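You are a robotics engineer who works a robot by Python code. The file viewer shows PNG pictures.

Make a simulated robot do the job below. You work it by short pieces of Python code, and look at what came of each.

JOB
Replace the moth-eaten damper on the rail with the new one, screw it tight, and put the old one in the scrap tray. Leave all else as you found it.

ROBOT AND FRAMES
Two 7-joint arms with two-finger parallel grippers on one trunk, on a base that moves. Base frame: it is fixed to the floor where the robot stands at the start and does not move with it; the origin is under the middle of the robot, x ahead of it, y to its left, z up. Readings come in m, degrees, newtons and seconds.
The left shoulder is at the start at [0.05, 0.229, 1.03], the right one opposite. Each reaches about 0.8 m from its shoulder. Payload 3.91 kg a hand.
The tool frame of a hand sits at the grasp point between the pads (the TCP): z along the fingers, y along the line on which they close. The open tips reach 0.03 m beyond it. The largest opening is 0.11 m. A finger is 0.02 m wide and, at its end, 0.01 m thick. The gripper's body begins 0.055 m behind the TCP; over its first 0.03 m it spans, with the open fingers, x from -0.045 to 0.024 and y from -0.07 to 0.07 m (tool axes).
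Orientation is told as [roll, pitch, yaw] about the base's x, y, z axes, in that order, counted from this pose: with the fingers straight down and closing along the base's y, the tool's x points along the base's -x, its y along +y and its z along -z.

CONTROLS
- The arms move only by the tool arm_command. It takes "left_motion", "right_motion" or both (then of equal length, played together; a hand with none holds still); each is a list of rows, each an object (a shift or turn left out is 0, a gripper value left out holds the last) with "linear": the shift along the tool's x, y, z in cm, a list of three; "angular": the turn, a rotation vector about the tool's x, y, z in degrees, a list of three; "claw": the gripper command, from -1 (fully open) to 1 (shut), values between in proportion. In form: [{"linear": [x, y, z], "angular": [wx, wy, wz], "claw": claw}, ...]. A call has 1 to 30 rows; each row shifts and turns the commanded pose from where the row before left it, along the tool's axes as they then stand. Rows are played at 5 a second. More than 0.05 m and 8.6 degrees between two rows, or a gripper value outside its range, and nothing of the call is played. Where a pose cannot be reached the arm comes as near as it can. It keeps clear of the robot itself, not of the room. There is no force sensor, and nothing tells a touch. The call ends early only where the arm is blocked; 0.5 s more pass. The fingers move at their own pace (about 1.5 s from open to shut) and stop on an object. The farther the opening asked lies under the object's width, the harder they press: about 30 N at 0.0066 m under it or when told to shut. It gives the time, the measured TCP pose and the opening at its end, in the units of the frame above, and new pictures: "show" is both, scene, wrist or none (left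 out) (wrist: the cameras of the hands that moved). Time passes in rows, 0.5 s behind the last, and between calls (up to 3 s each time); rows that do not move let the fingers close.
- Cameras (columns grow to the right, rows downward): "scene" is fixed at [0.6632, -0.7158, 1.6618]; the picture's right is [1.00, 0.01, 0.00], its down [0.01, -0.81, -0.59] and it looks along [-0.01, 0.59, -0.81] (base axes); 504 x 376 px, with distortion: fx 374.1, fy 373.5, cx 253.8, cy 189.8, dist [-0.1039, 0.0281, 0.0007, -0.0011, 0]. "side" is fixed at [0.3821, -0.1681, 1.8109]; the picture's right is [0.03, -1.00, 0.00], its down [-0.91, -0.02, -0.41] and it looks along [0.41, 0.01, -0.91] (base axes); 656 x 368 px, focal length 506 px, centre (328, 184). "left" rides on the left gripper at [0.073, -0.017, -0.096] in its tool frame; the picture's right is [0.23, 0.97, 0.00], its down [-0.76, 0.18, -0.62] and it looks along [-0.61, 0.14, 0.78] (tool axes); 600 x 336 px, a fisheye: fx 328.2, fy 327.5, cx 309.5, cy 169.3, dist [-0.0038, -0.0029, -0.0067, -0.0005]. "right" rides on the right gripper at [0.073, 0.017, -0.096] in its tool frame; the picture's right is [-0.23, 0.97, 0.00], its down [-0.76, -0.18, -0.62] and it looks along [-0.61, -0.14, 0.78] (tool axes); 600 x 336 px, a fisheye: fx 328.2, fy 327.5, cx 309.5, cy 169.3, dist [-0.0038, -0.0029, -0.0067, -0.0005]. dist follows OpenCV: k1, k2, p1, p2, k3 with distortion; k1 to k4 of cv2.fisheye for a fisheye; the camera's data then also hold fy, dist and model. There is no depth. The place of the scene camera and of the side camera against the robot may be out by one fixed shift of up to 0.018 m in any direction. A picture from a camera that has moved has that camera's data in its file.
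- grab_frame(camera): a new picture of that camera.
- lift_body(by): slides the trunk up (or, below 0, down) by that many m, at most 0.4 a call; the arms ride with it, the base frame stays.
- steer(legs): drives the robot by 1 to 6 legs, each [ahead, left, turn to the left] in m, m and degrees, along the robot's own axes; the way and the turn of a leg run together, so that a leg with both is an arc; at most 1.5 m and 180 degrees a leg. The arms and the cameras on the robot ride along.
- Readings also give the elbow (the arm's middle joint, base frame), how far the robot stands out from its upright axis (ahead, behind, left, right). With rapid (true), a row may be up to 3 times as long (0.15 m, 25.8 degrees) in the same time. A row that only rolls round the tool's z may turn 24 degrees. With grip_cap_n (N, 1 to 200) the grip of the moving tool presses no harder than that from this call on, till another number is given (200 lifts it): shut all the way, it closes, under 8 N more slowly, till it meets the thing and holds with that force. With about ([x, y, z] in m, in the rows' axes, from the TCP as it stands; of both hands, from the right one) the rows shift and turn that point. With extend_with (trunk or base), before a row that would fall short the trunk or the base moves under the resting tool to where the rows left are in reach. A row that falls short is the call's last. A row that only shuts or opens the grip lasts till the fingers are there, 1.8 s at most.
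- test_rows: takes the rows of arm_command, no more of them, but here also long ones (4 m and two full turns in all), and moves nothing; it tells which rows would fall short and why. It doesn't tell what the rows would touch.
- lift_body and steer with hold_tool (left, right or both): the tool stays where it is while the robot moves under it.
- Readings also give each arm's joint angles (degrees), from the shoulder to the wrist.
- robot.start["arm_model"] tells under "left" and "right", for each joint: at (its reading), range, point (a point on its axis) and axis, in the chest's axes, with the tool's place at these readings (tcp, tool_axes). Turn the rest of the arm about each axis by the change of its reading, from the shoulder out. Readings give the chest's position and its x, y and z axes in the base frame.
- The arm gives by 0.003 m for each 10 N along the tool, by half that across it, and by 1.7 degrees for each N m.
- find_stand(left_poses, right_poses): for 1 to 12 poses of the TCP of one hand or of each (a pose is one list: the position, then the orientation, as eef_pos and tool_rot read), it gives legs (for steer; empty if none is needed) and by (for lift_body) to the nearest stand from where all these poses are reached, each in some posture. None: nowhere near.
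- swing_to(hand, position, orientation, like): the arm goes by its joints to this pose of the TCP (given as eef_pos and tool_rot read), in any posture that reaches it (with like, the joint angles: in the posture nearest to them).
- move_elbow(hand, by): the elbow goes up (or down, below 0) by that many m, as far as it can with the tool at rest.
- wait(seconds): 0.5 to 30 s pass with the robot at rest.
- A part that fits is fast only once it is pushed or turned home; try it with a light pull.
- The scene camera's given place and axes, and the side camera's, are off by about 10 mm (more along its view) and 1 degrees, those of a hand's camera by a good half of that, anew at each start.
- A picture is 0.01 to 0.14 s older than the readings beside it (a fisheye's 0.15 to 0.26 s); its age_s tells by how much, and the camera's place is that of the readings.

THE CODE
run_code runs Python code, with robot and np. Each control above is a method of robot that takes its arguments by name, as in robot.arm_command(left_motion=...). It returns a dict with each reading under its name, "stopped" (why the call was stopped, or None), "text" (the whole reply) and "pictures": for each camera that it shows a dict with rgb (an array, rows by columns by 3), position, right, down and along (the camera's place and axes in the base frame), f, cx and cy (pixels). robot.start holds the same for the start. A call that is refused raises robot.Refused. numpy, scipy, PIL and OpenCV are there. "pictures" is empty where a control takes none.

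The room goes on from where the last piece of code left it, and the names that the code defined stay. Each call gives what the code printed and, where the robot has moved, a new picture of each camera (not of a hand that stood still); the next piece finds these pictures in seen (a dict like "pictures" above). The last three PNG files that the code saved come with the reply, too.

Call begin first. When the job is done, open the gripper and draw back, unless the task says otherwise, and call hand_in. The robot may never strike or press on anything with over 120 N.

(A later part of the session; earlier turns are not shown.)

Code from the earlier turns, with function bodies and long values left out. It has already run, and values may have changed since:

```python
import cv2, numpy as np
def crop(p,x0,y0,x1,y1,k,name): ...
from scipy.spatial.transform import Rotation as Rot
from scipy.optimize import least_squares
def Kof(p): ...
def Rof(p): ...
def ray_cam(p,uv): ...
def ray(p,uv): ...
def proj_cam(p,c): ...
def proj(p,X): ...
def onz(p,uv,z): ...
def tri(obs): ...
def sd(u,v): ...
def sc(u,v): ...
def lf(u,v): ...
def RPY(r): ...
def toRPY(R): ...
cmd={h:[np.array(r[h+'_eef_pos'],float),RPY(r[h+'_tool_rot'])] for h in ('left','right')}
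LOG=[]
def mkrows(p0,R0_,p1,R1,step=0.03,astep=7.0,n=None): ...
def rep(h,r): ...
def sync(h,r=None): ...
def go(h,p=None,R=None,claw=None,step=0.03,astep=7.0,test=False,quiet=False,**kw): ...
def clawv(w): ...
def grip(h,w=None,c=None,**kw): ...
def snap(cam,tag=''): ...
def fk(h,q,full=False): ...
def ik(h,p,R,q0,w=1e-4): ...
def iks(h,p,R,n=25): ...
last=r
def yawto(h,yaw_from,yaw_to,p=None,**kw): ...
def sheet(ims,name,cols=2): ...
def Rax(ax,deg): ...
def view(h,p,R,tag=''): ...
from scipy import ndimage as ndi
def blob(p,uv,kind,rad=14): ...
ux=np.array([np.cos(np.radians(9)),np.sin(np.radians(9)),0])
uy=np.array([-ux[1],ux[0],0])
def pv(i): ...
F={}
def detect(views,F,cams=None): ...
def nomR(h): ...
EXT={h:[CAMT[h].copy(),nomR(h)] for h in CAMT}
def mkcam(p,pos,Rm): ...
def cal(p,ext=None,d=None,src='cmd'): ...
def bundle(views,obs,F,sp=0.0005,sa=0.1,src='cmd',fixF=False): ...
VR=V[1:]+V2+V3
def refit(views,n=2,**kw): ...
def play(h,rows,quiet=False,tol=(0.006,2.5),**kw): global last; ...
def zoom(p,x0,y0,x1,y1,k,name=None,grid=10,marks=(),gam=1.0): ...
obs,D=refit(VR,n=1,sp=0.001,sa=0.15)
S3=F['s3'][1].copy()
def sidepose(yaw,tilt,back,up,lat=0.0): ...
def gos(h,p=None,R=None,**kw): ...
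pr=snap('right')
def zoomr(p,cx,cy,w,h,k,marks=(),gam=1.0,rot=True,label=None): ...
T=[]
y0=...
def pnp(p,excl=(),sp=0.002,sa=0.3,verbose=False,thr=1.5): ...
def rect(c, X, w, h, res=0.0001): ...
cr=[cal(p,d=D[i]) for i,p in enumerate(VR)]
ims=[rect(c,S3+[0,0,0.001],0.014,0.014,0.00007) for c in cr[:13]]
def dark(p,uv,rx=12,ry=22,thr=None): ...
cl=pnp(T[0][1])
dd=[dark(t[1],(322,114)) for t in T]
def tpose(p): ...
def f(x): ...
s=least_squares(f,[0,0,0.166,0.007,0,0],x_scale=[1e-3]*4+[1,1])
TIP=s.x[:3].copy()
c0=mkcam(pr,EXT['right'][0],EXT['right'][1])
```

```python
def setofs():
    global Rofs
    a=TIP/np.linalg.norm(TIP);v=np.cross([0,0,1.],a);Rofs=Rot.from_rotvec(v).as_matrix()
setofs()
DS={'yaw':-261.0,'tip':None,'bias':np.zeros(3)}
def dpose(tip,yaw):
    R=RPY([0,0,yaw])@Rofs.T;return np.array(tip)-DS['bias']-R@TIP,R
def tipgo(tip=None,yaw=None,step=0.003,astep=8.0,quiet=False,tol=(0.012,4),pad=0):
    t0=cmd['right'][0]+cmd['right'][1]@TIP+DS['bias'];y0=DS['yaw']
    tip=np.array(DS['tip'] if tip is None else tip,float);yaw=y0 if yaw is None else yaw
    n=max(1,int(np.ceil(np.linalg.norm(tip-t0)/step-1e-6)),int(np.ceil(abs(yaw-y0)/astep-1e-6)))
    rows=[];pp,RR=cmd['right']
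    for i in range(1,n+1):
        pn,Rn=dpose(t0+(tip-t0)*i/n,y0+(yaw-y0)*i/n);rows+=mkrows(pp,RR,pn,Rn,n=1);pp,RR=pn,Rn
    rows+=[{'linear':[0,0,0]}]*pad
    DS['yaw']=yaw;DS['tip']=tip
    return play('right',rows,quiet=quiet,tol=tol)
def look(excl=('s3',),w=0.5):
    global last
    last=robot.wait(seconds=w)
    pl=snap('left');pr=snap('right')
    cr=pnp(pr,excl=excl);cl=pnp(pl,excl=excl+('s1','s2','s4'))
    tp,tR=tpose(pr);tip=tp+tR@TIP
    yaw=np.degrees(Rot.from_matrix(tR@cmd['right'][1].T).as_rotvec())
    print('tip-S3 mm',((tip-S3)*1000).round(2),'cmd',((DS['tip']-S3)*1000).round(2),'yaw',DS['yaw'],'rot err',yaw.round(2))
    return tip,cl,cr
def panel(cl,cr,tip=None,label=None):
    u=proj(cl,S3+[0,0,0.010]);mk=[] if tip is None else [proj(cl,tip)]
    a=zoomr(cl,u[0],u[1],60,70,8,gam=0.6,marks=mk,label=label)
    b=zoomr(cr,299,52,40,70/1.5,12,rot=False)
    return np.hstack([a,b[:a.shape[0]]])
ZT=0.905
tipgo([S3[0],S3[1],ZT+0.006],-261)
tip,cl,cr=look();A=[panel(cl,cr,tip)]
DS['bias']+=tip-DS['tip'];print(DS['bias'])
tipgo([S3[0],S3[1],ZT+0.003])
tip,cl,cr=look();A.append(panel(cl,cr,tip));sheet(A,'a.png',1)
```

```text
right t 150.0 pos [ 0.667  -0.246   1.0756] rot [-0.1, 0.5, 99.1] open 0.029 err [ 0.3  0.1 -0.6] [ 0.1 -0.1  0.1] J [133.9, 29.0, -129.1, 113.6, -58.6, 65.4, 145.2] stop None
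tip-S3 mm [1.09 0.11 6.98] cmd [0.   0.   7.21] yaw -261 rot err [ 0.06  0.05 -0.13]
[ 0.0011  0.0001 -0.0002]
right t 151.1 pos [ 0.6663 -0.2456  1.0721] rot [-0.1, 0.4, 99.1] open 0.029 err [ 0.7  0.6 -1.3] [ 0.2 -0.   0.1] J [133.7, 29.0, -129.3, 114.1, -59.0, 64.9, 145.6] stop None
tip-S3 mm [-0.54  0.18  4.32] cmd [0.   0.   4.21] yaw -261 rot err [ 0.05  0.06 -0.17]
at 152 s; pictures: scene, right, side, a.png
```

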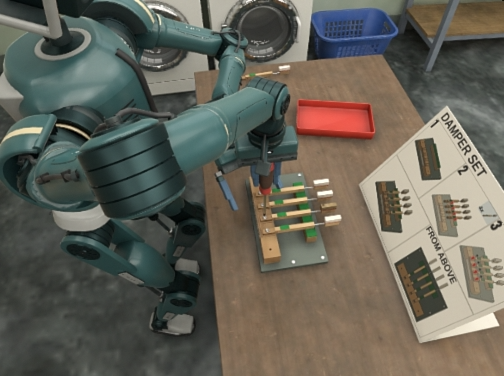

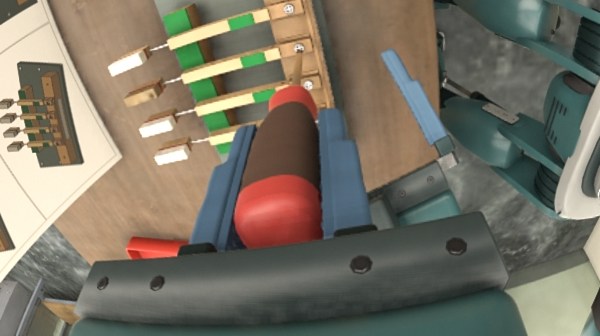

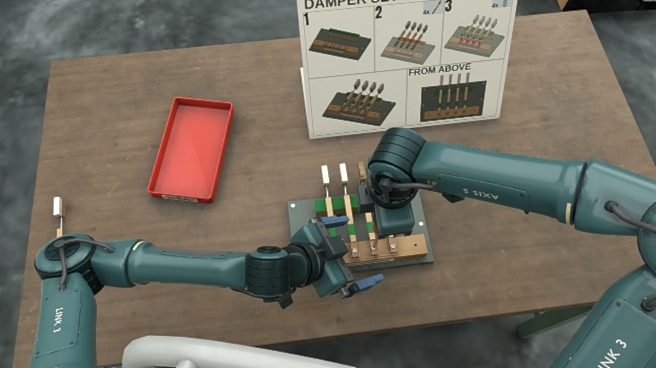

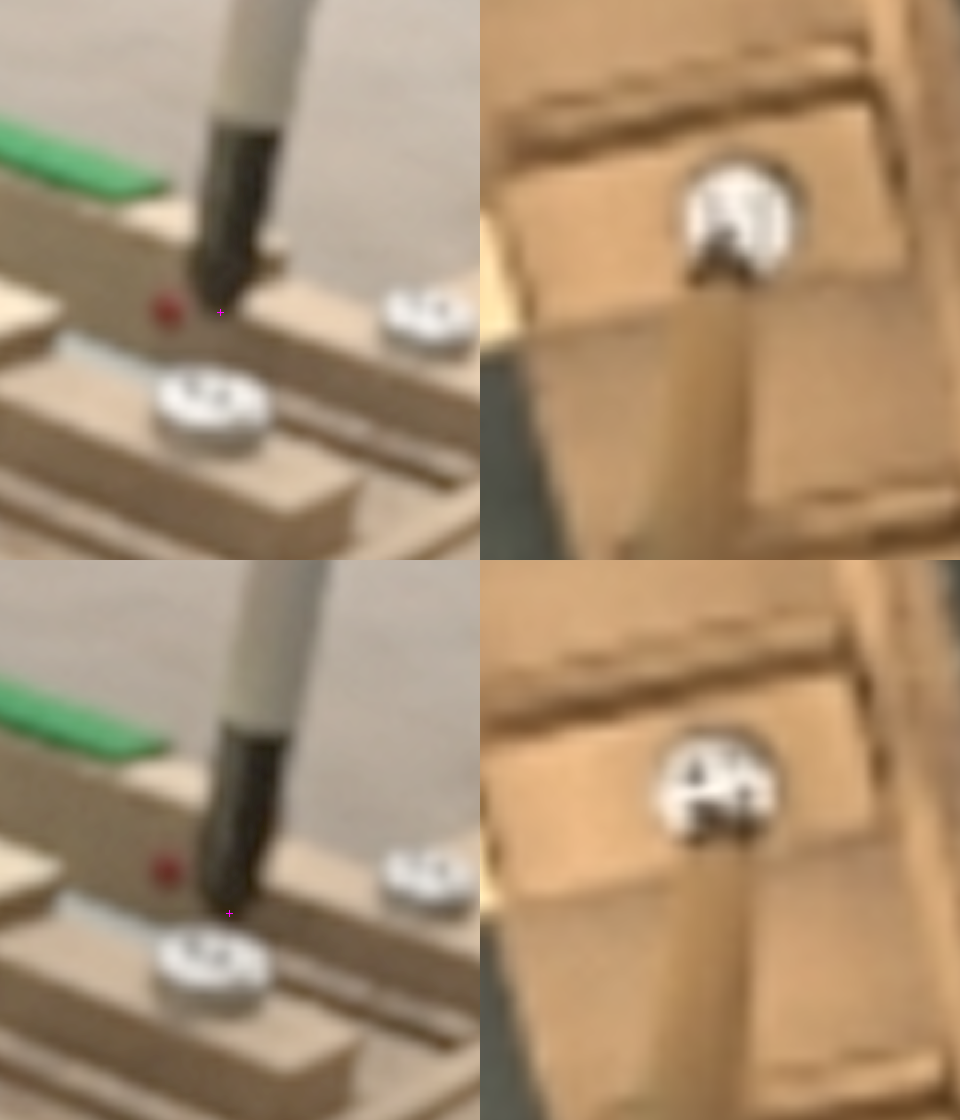

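```python
DS['bias'][0]=0.0007
A=[]
for dz in (0.0,-0.002,-0.004,-0.006):
    tipgo([S3[0],S3[1],ZT+dz],quiet=True,step=0.0015)
    tip,cl,cr=look();A.append(panel(cl,cr,tip,dz))
sheet(A,'a.png',2)
```

```text
tip-S3 mm [-0.2   0.3   1.25] cmd [0.   0.   1.21] yaw -261 rot err [ 0.08  0.08 -0.22]
tip-S3 mm [ 0.14 -0.03 -1.21] cmd [ 0.    0.   -0.79] yaw -261 rot err [ 0.08  0.09 -0.4 ]
tip-S3 mm [ 0.19  0.05 -2.2 ] cmd [ 0.    0.   -2.79] yaw -261 rot err [ 0.1   0.06 -0.44]
tip-S3 mm [ 0.3   0.21 -2.85] cmd [ 0.    0.   -4.79] yaw -261 rot err [ 0.11  0.06 -0.32]
at 156 s; pictures: scene, right, side, a.png
```

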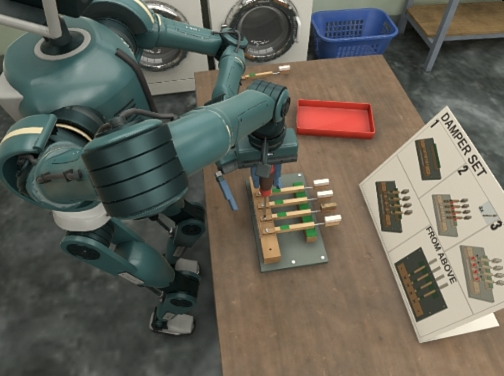

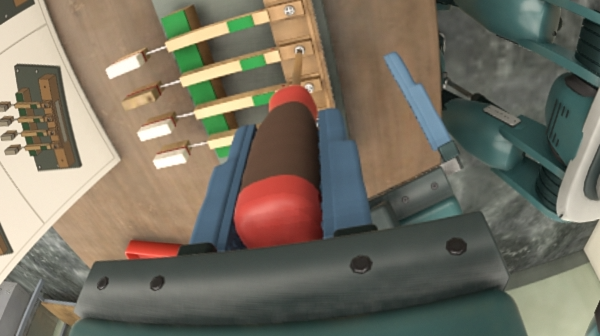

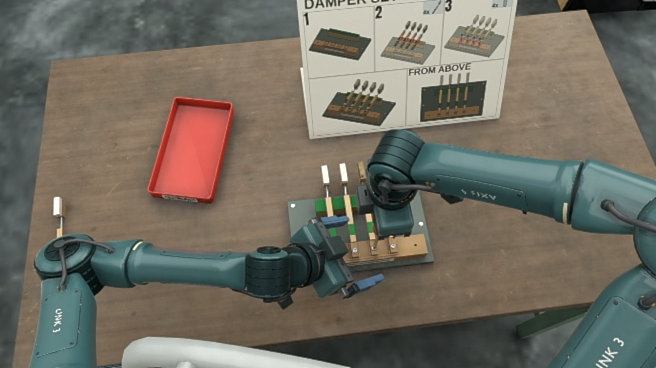

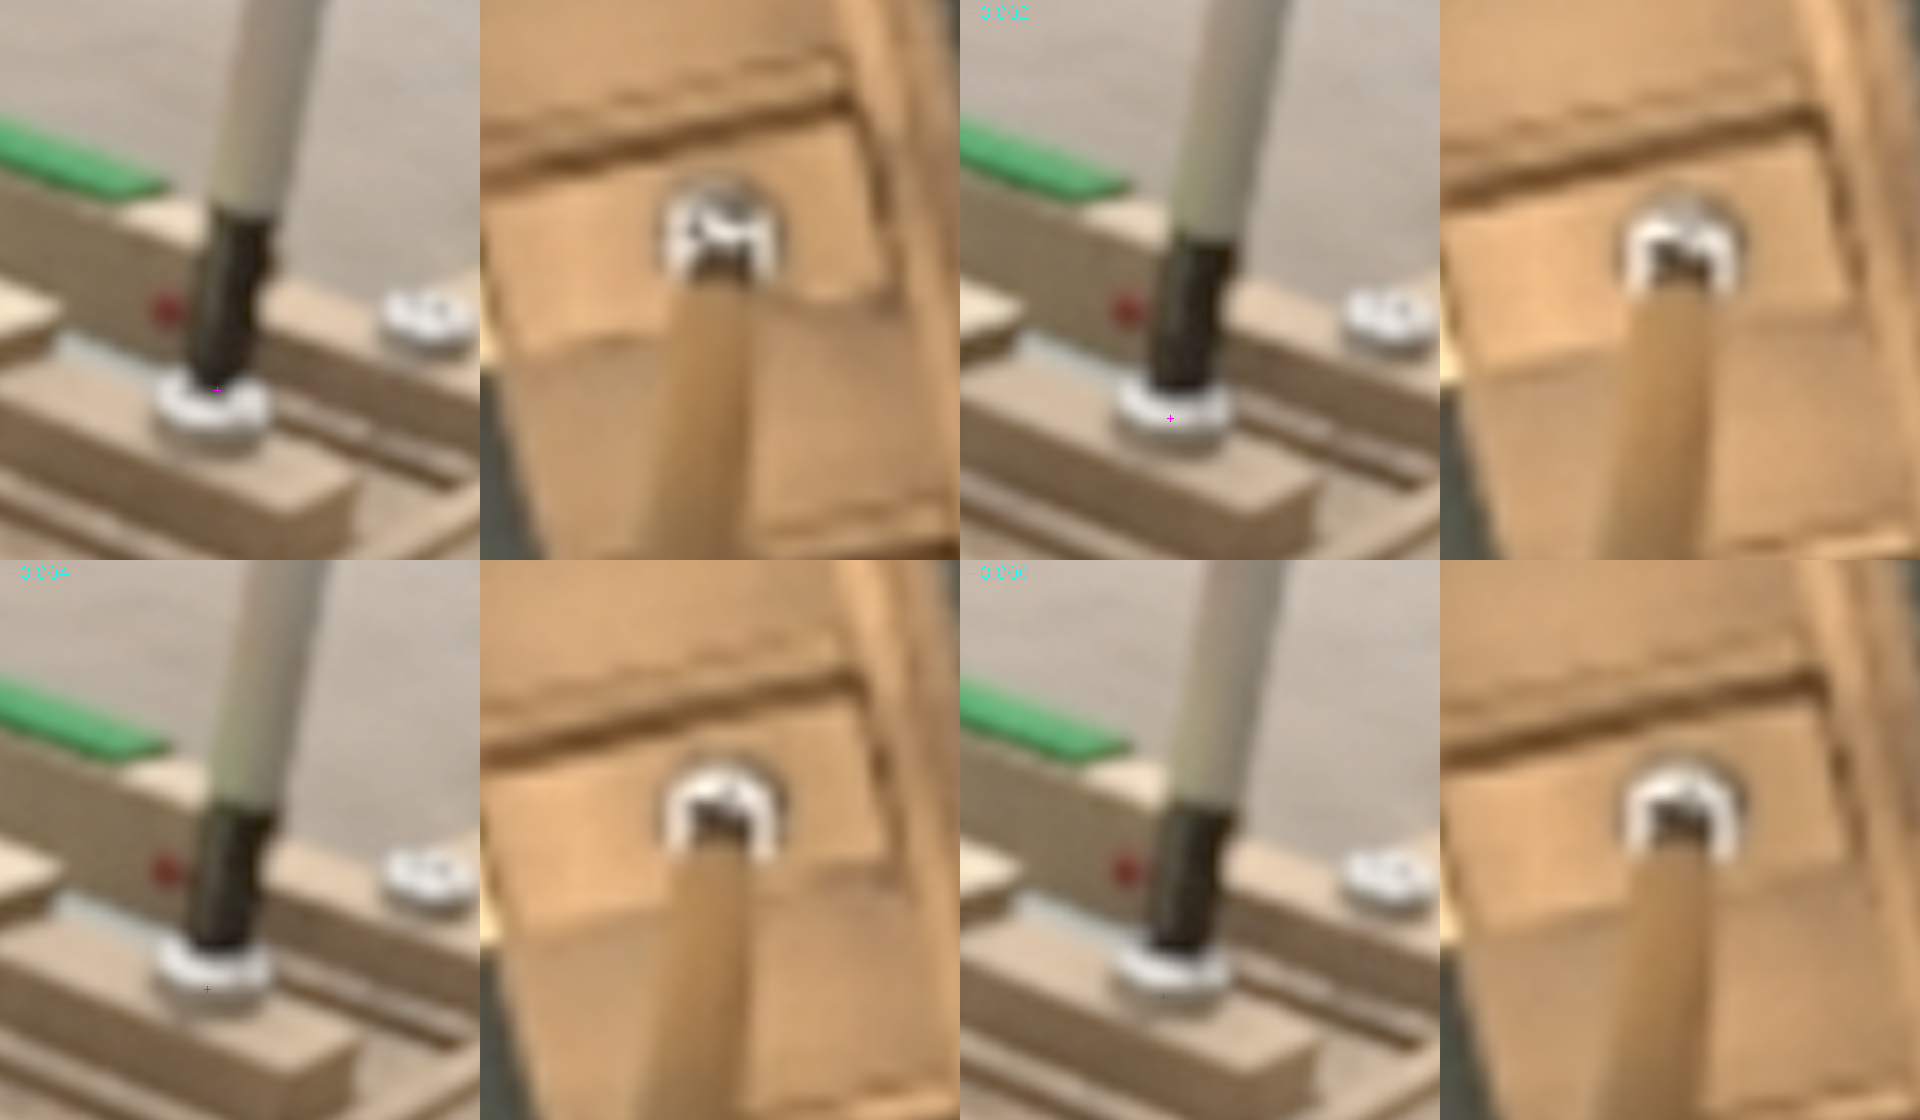

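```python
def profile(c,X,z0,z1,off=0.0,w=0.001,n=None):
    # brightness along the vertical through X; off = lateral offset across the view
    v=X-c['position'];l=np.array([-v[1],v[0],0]);l/=np.linalg.norm(l)
    zs=np.arange(z0,z1,0.00005);out=0
    for o in (off-w,off,off+w):
        Pn=np.c_[np.tile(X[:2],(len(zs),1)),zs]+l*o
        uv=proj(c,Pn).astype(np.float32)
        out=out+cv2.remap(c['rgb'].astype(np.float32),uv[None,:,0],uv[None,:,1],cv2.INTER_CUBIC)[0].mean(1)
    return zs,out/3
def band(cl,X,zguess):
    zs,b=profile(cl,X,zguess-0.005,zguess+0.005)
    g=ndi.gaussian_filter1d(b,8,order=1);return zs[np.argmax(g)]
BL=0.0153
def look2(label=None,X=None,**kw):
    tip,cl,cr=look(**kw)
    zb=band(cl,tip if X is None else X,tip[2]+BL);print('   tip z by band, mm over head top0: %.2f'%((zb-BL-ZT)*1000),'open',last['right_opening'],'meas yaw',last['right_tool_rot'][2])
    return panel(cl,cr,None,label)
for p in LOG[-12:]:
    if p['cam']=='left': print((band(cal(p,d=p['d']),S3,0.921)-ZT)*1000)
A=[]
tipgo([S3[0],S3[1],ZT-0.0065],quiet=True)
for y in (-246,-231,-216,-201,-186,-171):
    tipgo(None,y,astep=4,quiet=True);A.append(look2(y))
sheet(A,'a.png',2)
```

```text
20.34999999999898
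17.14999999999933
13.849999999999696
11.9999999999999
11.699999999999932
11.699999999999932
tip-S3 mm [ 0.04  0.16 -3.43] cmd [ 0.    0.   -5.29] yaw -246 rot err [ 0.04 -0.02 -0.06]
   tip z by band, mm over head top0: -3.84 open 0.029 meas yaw 114.0
tip-S3 mm [-0.03  0.28 -3.86] cmd [ 0.    0.   -5.29] yaw -231 rot err [ 0.08 -0.03 -0.18]
   tip z by band, mm over head top0: -3.63 open 0.029 meas yaw 128.8
tip-S3 mm [-0.17  0.33 -2.93] cmd [ 0.    0.   -5.29] yaw -216 rot err [ 0.31  0.14 -0.13]
   tip z by band, mm over head top0: -3.59 open 0.029 meas yaw 144.0
tip-S3 mm [-0.26  0.08 -2.36] cmd [ 0.    0.   -5.29] yaw -201 rot err [0.16 0.13 0.1 ]
   tip z by band, mm over head top0: -3.52 open 0.029 meas yaw 159.3
tip-S3 mm [-0.23  0.06 -1.87] cmd [ 0.    0.   -5.29] yaw -186 rot err [-0.06  0.04  0.04]
   tip z by band, mm over head top0: -3.53 open 0.029 meas yaw 174.1
tip-S3 mm [-0.27  0.11 -1.83] cmd [ 0.    0.   -5.29] yaw -171 rot err [-0.07  0.01 -0.31]
   tip z by band, mm over head top0: -3.34 open 0.029 meas yaw -171.2
at 167 s; pictures: scene, right, side, a.png
```

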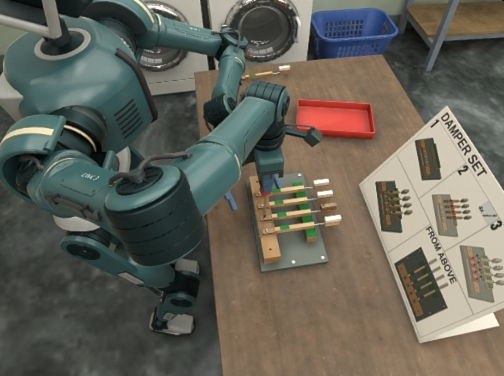

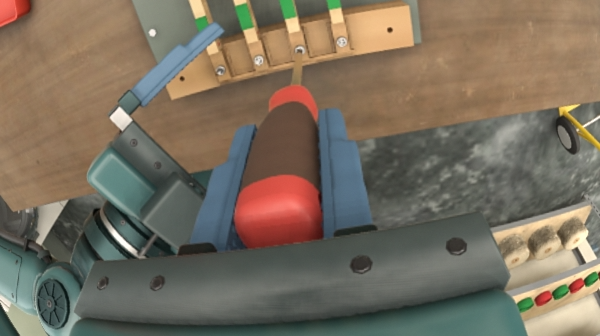

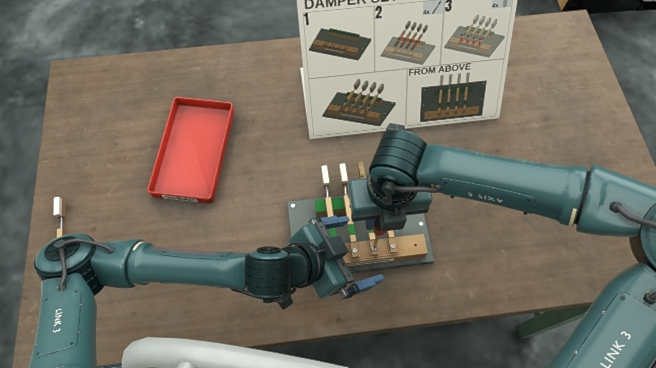

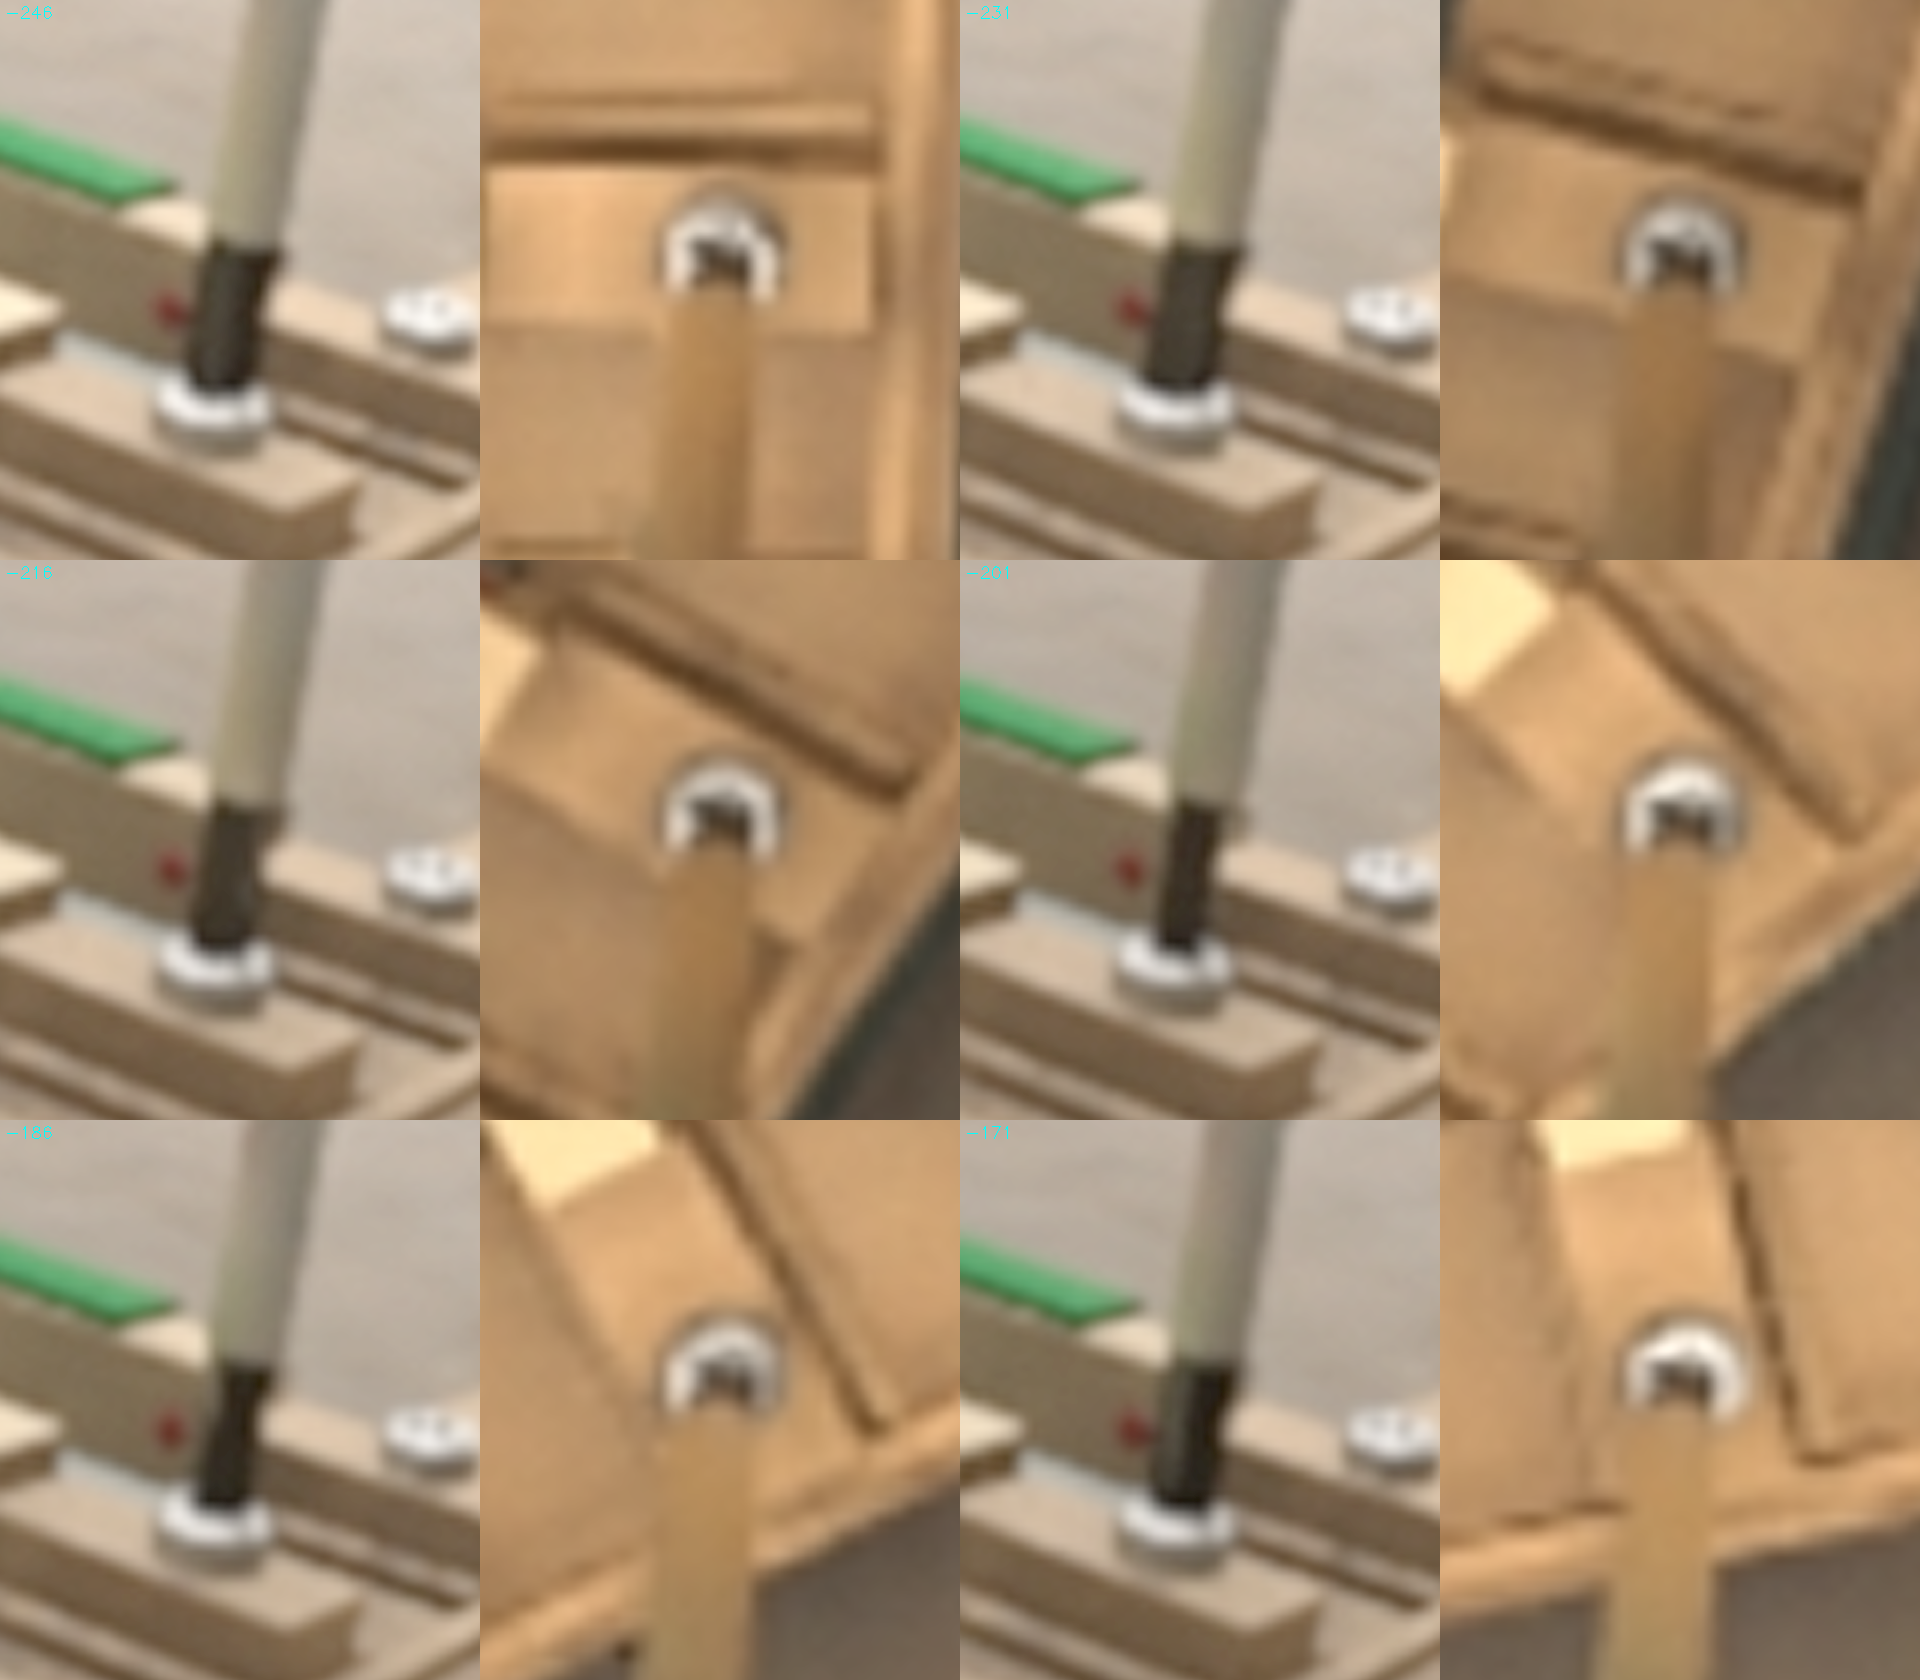

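```python
A=[]
for y in (-126,-81,-36,9):
    tipgo([S3[0],S3[1],ZT-0.0062],y,astep=6,quiet=True);A.append(look2(y))
sheet(A,'a.png',2);rep('right',last)
```

```text
tip-S3 mm [-0.41 -0.03 -1.83] cmd [ 0.    0.   -4.99] yaw -126 rot err [-0.22 -0.02 -0.1 ]
   tip z by band, mm over head top0: -3.24 open 0.029 meas yaw -126.2
tip-S3 mm [-0.41  0.14 -1.36] cmd [ 0.    0.   -4.99] yaw -81 rot err [-0.05  0.04 -0.17]
   tip z by band, mm over head top0: -2.97 open 0.029 meas yaw -81.1
tip-S3 mm [-0.28 -0.01 -1.12] cmd [ 0.    0.   -4.99] yaw -36 rot err [-0.04 -0.02  0.13]
   tip z by band, mm over head top0: -2.93 open 0.029 meas yaw -36.0
tip-S3 mm [-0.01 -0.07 -1.29] cmd [ 0.    0.   -4.99] yaw 9 rot err [-0.07 -0.   -0.1 ]
   tip z by band, mm over head top0: -2.85 open 0.029 meas yaw 9.0
right t 176.4 pos [ 0.6662 -0.246   1.0678] rot [-0.2, 0.6, 9.0] open 0.029 err [0.2 0.2 3.6] [-0.2 -0.   0. ] J [109.5, 38.3, -101.6, 113.6, -75.3, 85.0, -116.0] stop None
at 176 s; pictures: scene, right, side, a.png
```

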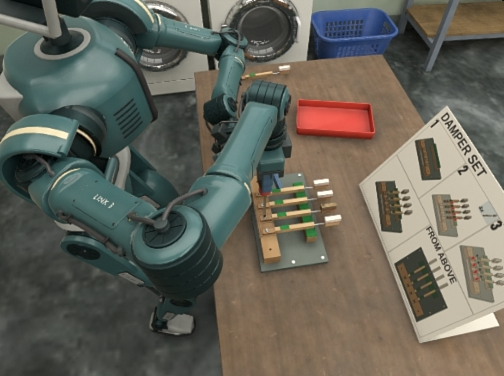

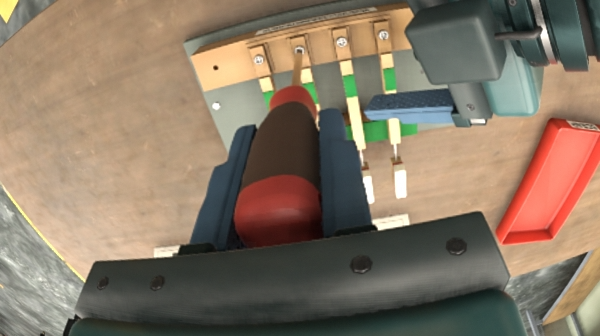

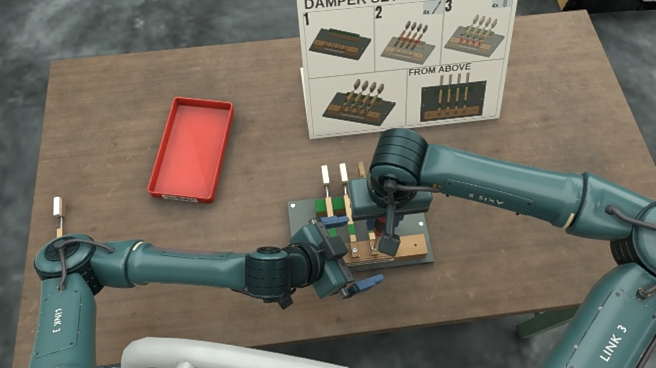

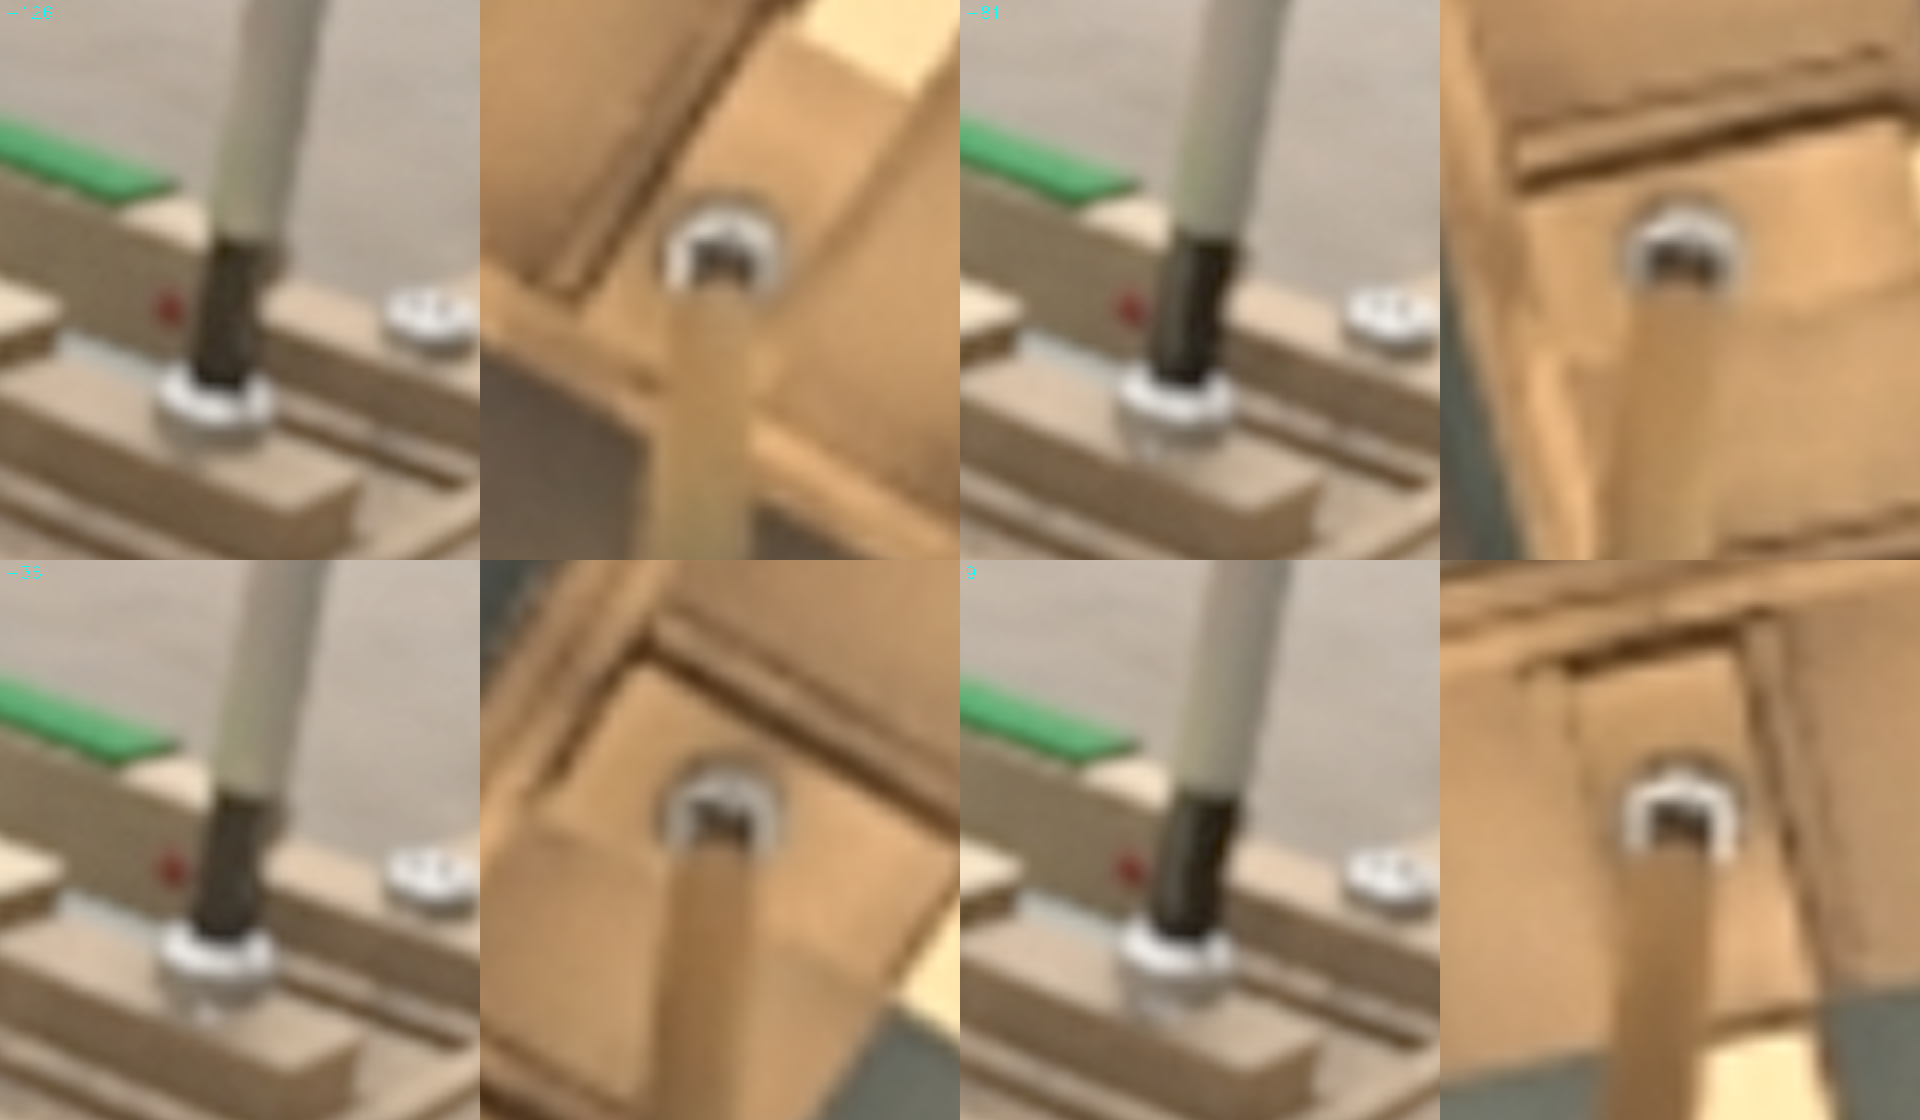

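```python
def look3(label=None,**kw):
    tip,cl,cr=look(**kw)
    zb=band(cl,tip,tip[2]+BL)-BL;print('   band tip z - ZT: %.2f'%((zb-ZT)*1000))
    u=proj(cl,S3+[0,0,0.012])
    return tip,zb,zoomr(cl,u[0],u[1],50,76,6,gam=0.6,label=label)
def centre(z,A,n=2):
    for i in range(n):
        tip,zb,im=look3('over')
        e=tip-DS['tip'];e[2]=zb-DS['tip'][2]
        if np.hypot(e[0],e[1])<0.0005: break
        DS['bias'][:2]+=0.7*e[:2];tipgo([S3[0],S3[1],z],quiet=True)
    A.append(im)
def stroke_out(hz,A,y0=-261,y1=9,press=0.0025,pitch=0.0013):
    tipgo([S3[0],S3[1],hz+0.003],y0,quiet=True)
    centre(hz+0.003,A)
    tipgo([S3[0],S3[1],hz-0.0036-press],step=0.002,quiet=True)
    tip,zb,im=look3('in');A.append(im)
    tipgo([S3[0],S3[1],hz-0.0036-press+pitch*(y1-y0)/360],y1,astep=7,quiet=True)
    tip,zb,im=look3('turned');A.append(im)
    hz=zb+0.0036
    tipgo([S3[0],S3[1],hz+0.003],step=0.002,quiet=True)
    tip,zb,im=look3('lifted');A.append(im)
    print('head top rise mm',round((hz-ZT)*1000,2),'bias',DS['bias']*1000)
    return hz
hz=ZT+0.0008;A=[]
tipgo([S3[0],S3[1],hz+0.003],step=0.002,quiet=True)
tip,zb,im=look3('lifted');A.append(im)
hz=stroke_out(hz,A);sheet(A,'a.png',5)
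```

```text
tip-S3 mm [0.52 0.21 4.56] cmd [0.   0.   5.01] yaw 9 rot err [-0.02 -0.01 -0.13]
   band tip z - ZT: 2.90
tip-S3 mm [-0.33  0.36  4.69] cmd [0.   0.   5.01] yaw -261 rot err [ 0.05  0.08 -0.11]
   band tip z - ZT: 2.18
tip-S3 mm [ 0.17  0.02 -1.51] cmd [ 0.    0.   -4.09] yaw -261 rot err [ 0.07  0.05 -0.27]
   band tip z - ZT: -2.62
tip-S3 mm [-0.18 -0.04 -0.09] cmd [ 0.    0.   -3.11] yaw 9 rot err [-0.11  0.01 -0.31]
   band tip z - ZT: -1.45
tip-S3 mm [0.29 0.29 4.91] cmd [0.   0.   6.36] yaw 9 rot err [ 0.01 -0.02 -0.23]
   band tip z - ZT: 3.10
head top rise mm 2.15 bias [ 0.7     0.11   -0.2312]
at 199 s; pictures: scene, right, side, a.png
```

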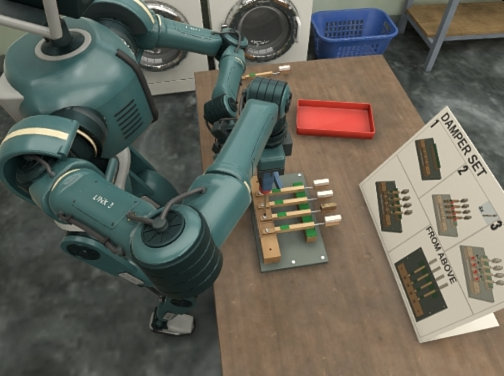

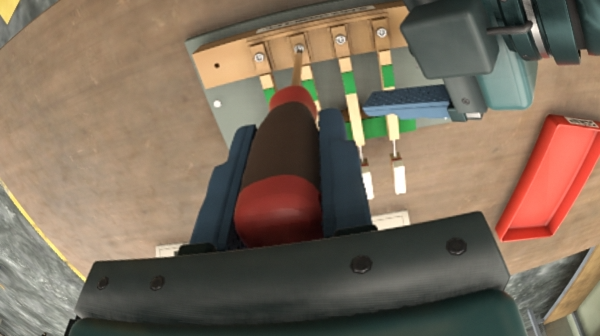

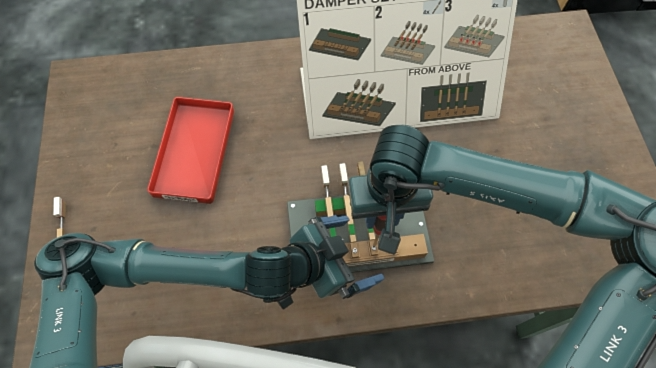

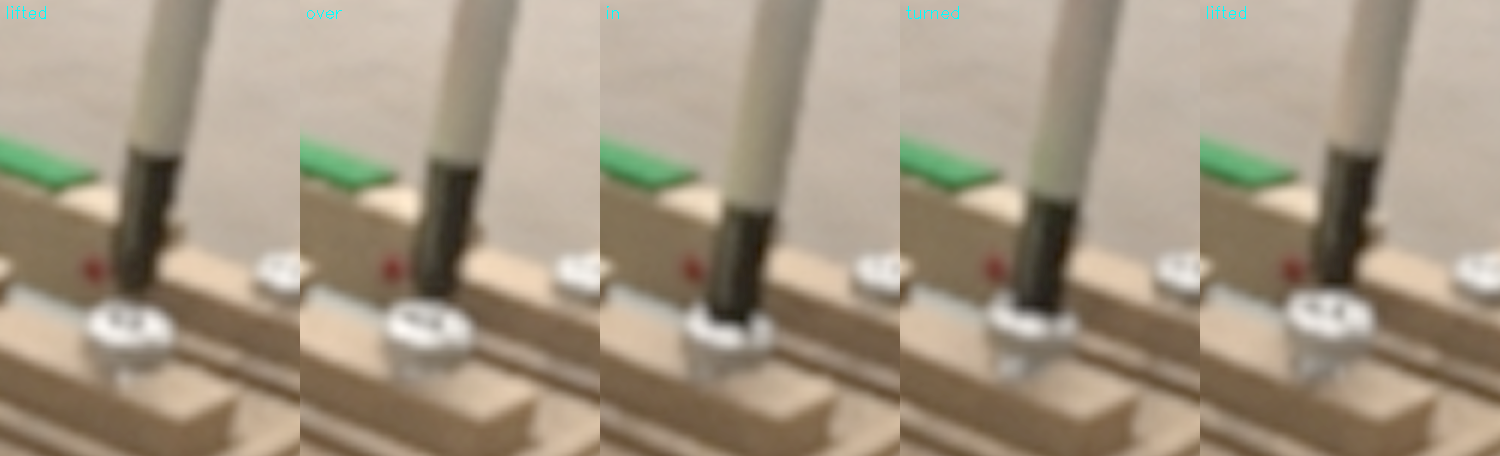

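```python
def stroke_out(hz,A,y0=-261,y1=9,press=0.0025,pitch=0.0015,up=0.0045):
    tipgo([S3[0],S3[1],hz+up],quiet=True)
    tipgo([S3[0],S3[1],hz+up],y0,quiet=True)
    centre(hz+up,A)
    tipgo([S3[0],S3[1],hz-0.0036-press],step=0.002,quiet=True)
    tip,zb,im=look3('in');A.append(im)
    tipgo([S3[0],S3[1],hz-0.0036-press+pitch*(y1-y0)/360],y1,astep=7,quiet=True)
    tip,zb,im=look3('turned');A.append(im)
    hz=zb+0.0036
    tipgo([S3[0],S3[1],hz+up],step=0.002,quiet=True)
    tip,zb,im=look3('lifted');A.append(im)
    print('head top rise mm',round((hz-ZT)*1000,2),'bias',DS['bias']*1000)
    return hz
A=[];hz=stroke_out(hz,A);sheet(A,'a.png',4)
```

```text
tip-S3 mm [ 0.18 -0.17  6.63] cmd [0.   0.   7.86] yaw -261 rot err [ 0.01  0.05 -0.16]
   band tip z - ZT: 4.47
tip-S3 mm [ 0.13  0.02 -0.62] cmd [ 0.    0.   -2.74] yaw -261 rot err [ 0.08  0.07 -0.23]
   band tip z - ZT: -1.53
tip-S3 mm [-0.18 -0.01  0.99] cmd [ 0.    0.   -1.62] yaw 9 rot err [-0.05 -0.02 -0.26]
   band tip z - ZT: -0.32
tip-S3 mm [1.32 0.34 5.54] cmd [0.   0.   8.99] yaw 9 rot err [ 0.04 -0.06 -0.26]
   band tip z - ZT: 4.38
head top rise mm 3.28 bias [ 0.7     0.11   -0.2312]
at 220 s; pictures: scene, side, a.png
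```

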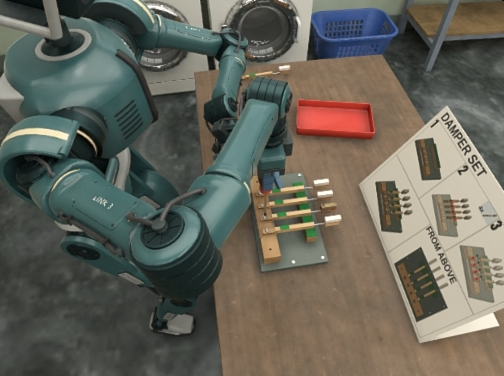

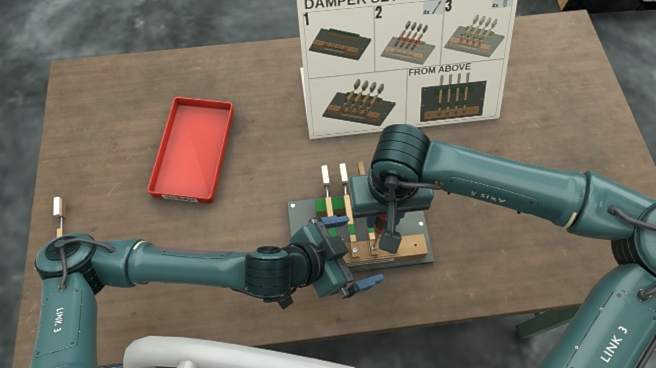

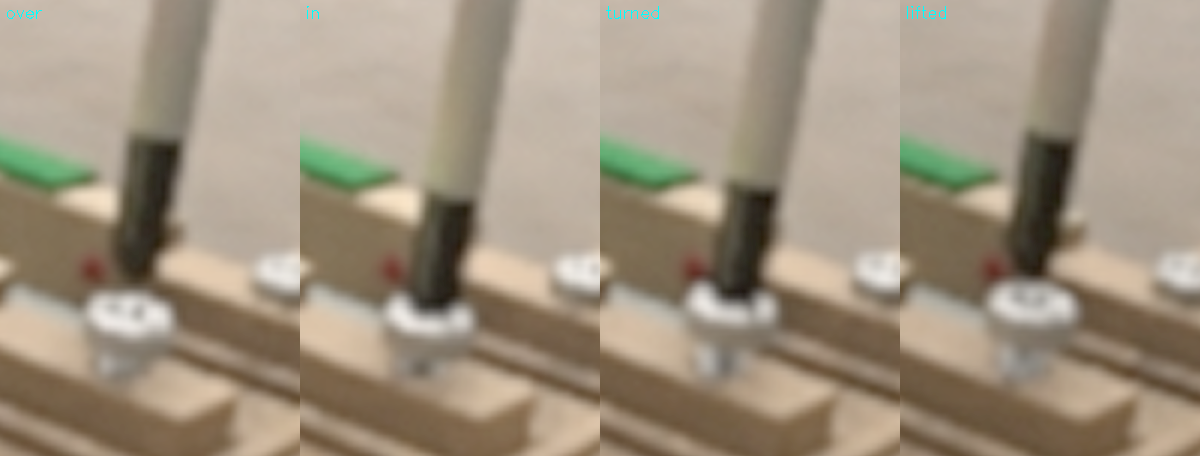

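```python
rep('right',last);print(last['text'])
last=robot.wait(seconds=3);rep('right',last)
tip,zb,im=look3()
tipgo(DS['tip']+[0,0,0.003]);tip,zb,im=look3()
```

```text
right t 220.3 pos [ 0.6678 -0.247   1.0761] rot [0.1, 0.5, 8.8] open 0.029 err [ 1.8 -0.8 -2.1] [ 0.1 -0.1 -0.2] J [110.3, 38.4, -100.9, 113.2, -74.1, 85.9, -116.2] stop None
clock: 220.3
left_eef_pos: [0.641, -0.2016, 0.9643]
left_tool_rot: [-0.1, -49.7, -60.2]
left_opening: 0.1095
left_joint angles: [60.3, 25.1, -84.5, 122.9, -147.5, 57.8, -138.4]
left_elbow: [0.5761, 0.2223, 1.0548]
right_eef_pos: [0.6678, -0.247, 1.0761]
right_tool_rot: [0.1, 0.5, 8.8]
right_opening: 0.029
right_joint angles: [110.3, 38.4, -100.9, 113.2, -74.1, 85.9, -116.2]
right_elbow: [0.5601, -0.5262, 1.2821]
trunk travel left (down, up): [-0.418, 0.085]
robot x, y, heading: [0.2726, -0.1192, -0.2]
stands out: [0.444, 0.295, 0.399, 0.469]
chest position: [0.2712, -0.12, 1.197]
chest axes: [[1.0, -0.0016, -0.0001], [0.0016, 1.0, 0.0], [0.0001, 0.0, 1.0]]
right t 223.3 pos [ 0.6678 -0.247   1.0759] rot [0.1, 0.5, 8.8] open 0.029 err [ 1.8 -0.8 -2.3] [ 0.1 -0.1 -0.2] J [110.3, 38.4, -100.9, 113.2, -74.1, 85.9, -116.2] stop None
tip-S3 mm [1.13 0.36 5.39] cmd [0.   0.   8.99] yaw 9 rot err [ 0.04 -0.05 -0.28]
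   band tip z - ZT: 4.07
right t 224.4 pos [ 0.6675 -0.2483  1.0774] rot [0.1, 0.5, 8.8] open 0.029 err [ 1.5 -2.1 -3.8] [ 0.1 -0.1 -0.2] J [110.6, 38.4, -100.6, 113.1, -73.8, 86.2, -116.3] stop None
tip-S3 mm [0.96 0.34 9.31] cmd [ 0.    0.   11.99] yaw 9 rot err [ 0.03 -0.01 -0.23]
   band tip z - ZT: 7.70
at 225 s; pictures: scene, right, side
```

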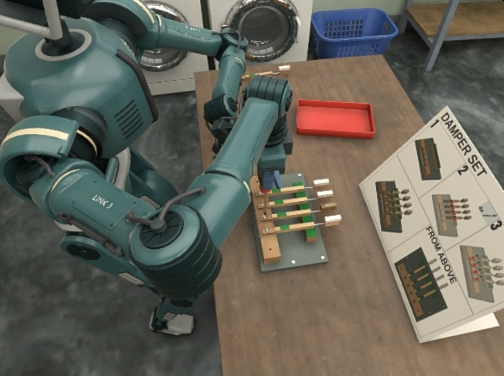

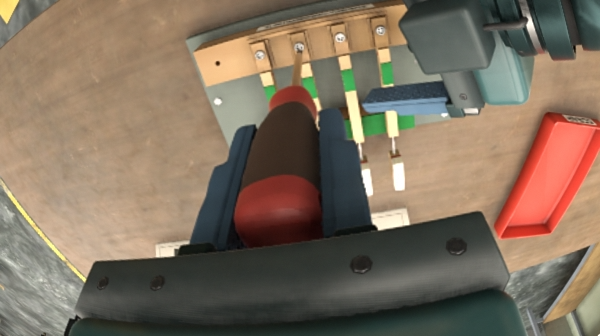

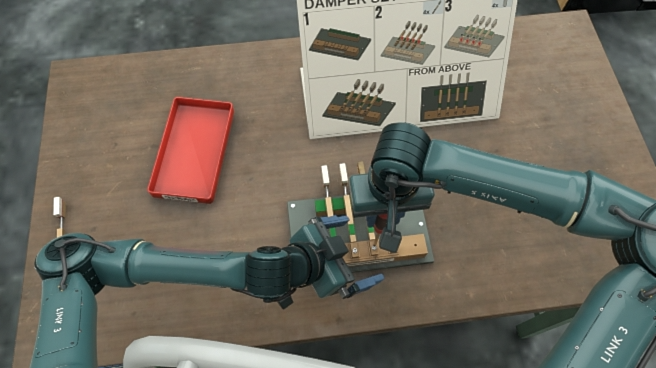

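```python
def centre(z,A,n=3):
    for i in range(n):
        tip,zb,im=look3('over')
        e=tip-DS['tip'];e[2]=zb+0.0003-DS['tip'][2]
        if np.hypot(e[0],e[1])<0.0005 and abs(e[2])<0.0008: break
        DS['bias']+=0.75*e;tipgo([S3[0],S3[1],z],quiet=True)
    A.append(im)
A=[];hz=stroke_out(hz,A);sheet(A,'a.png',4);rep('right',last)
```

```text
tip-S3 mm [ 0.46 -0.04  6.99] cmd [0.   0.   8.99] yaw -261 rot err [ 0.01  0.04 -0.21]
   band tip z - ZT: 4.28
tip-S3 mm [0.42 0.07 9.55] cmd [0.   0.   8.99] yaw -261 rot err [ 0.04  0.04 -0.19]
   band tip z - ZT: 6.89
tip-S3 mm [-0.14 -0.36  1.69] cmd [ 0.    0.   -1.61] yaw -261 rot err [ 0.05  0.07 -0.24]
   band tip z - ZT: -0.27
tip-S3 mm [-0.22  0.03  2.54] cmd [ 0.    0.   -0.48] yaw 9 rot err [-0.11 -0.02 -0.36]
   band tip z - ZT: 0.93
tip-S3 mm [1.45 0.15 8.89] cmd [ 0.    0.   10.24] yaw 9 rot err [ 0.05 -0.1  -0.43]
   band tip z - ZT: 6.98
head top rise mm 4.53 bias [ 1.0452  0.0808 -2.6343]
right t 247.2 pos [ 0.6678 -0.246   1.0782] rot [-0.1, 0.3, 8.6] open 0.029 err [ 2.2  0.2 -3.7] [-0.  -0.3 -0.4] J [111.1, 38.2, -101.5, 113.4, -73.9, 85.5, -115.9] stop None
at 247 s; pictures: scene, side, a.png
```

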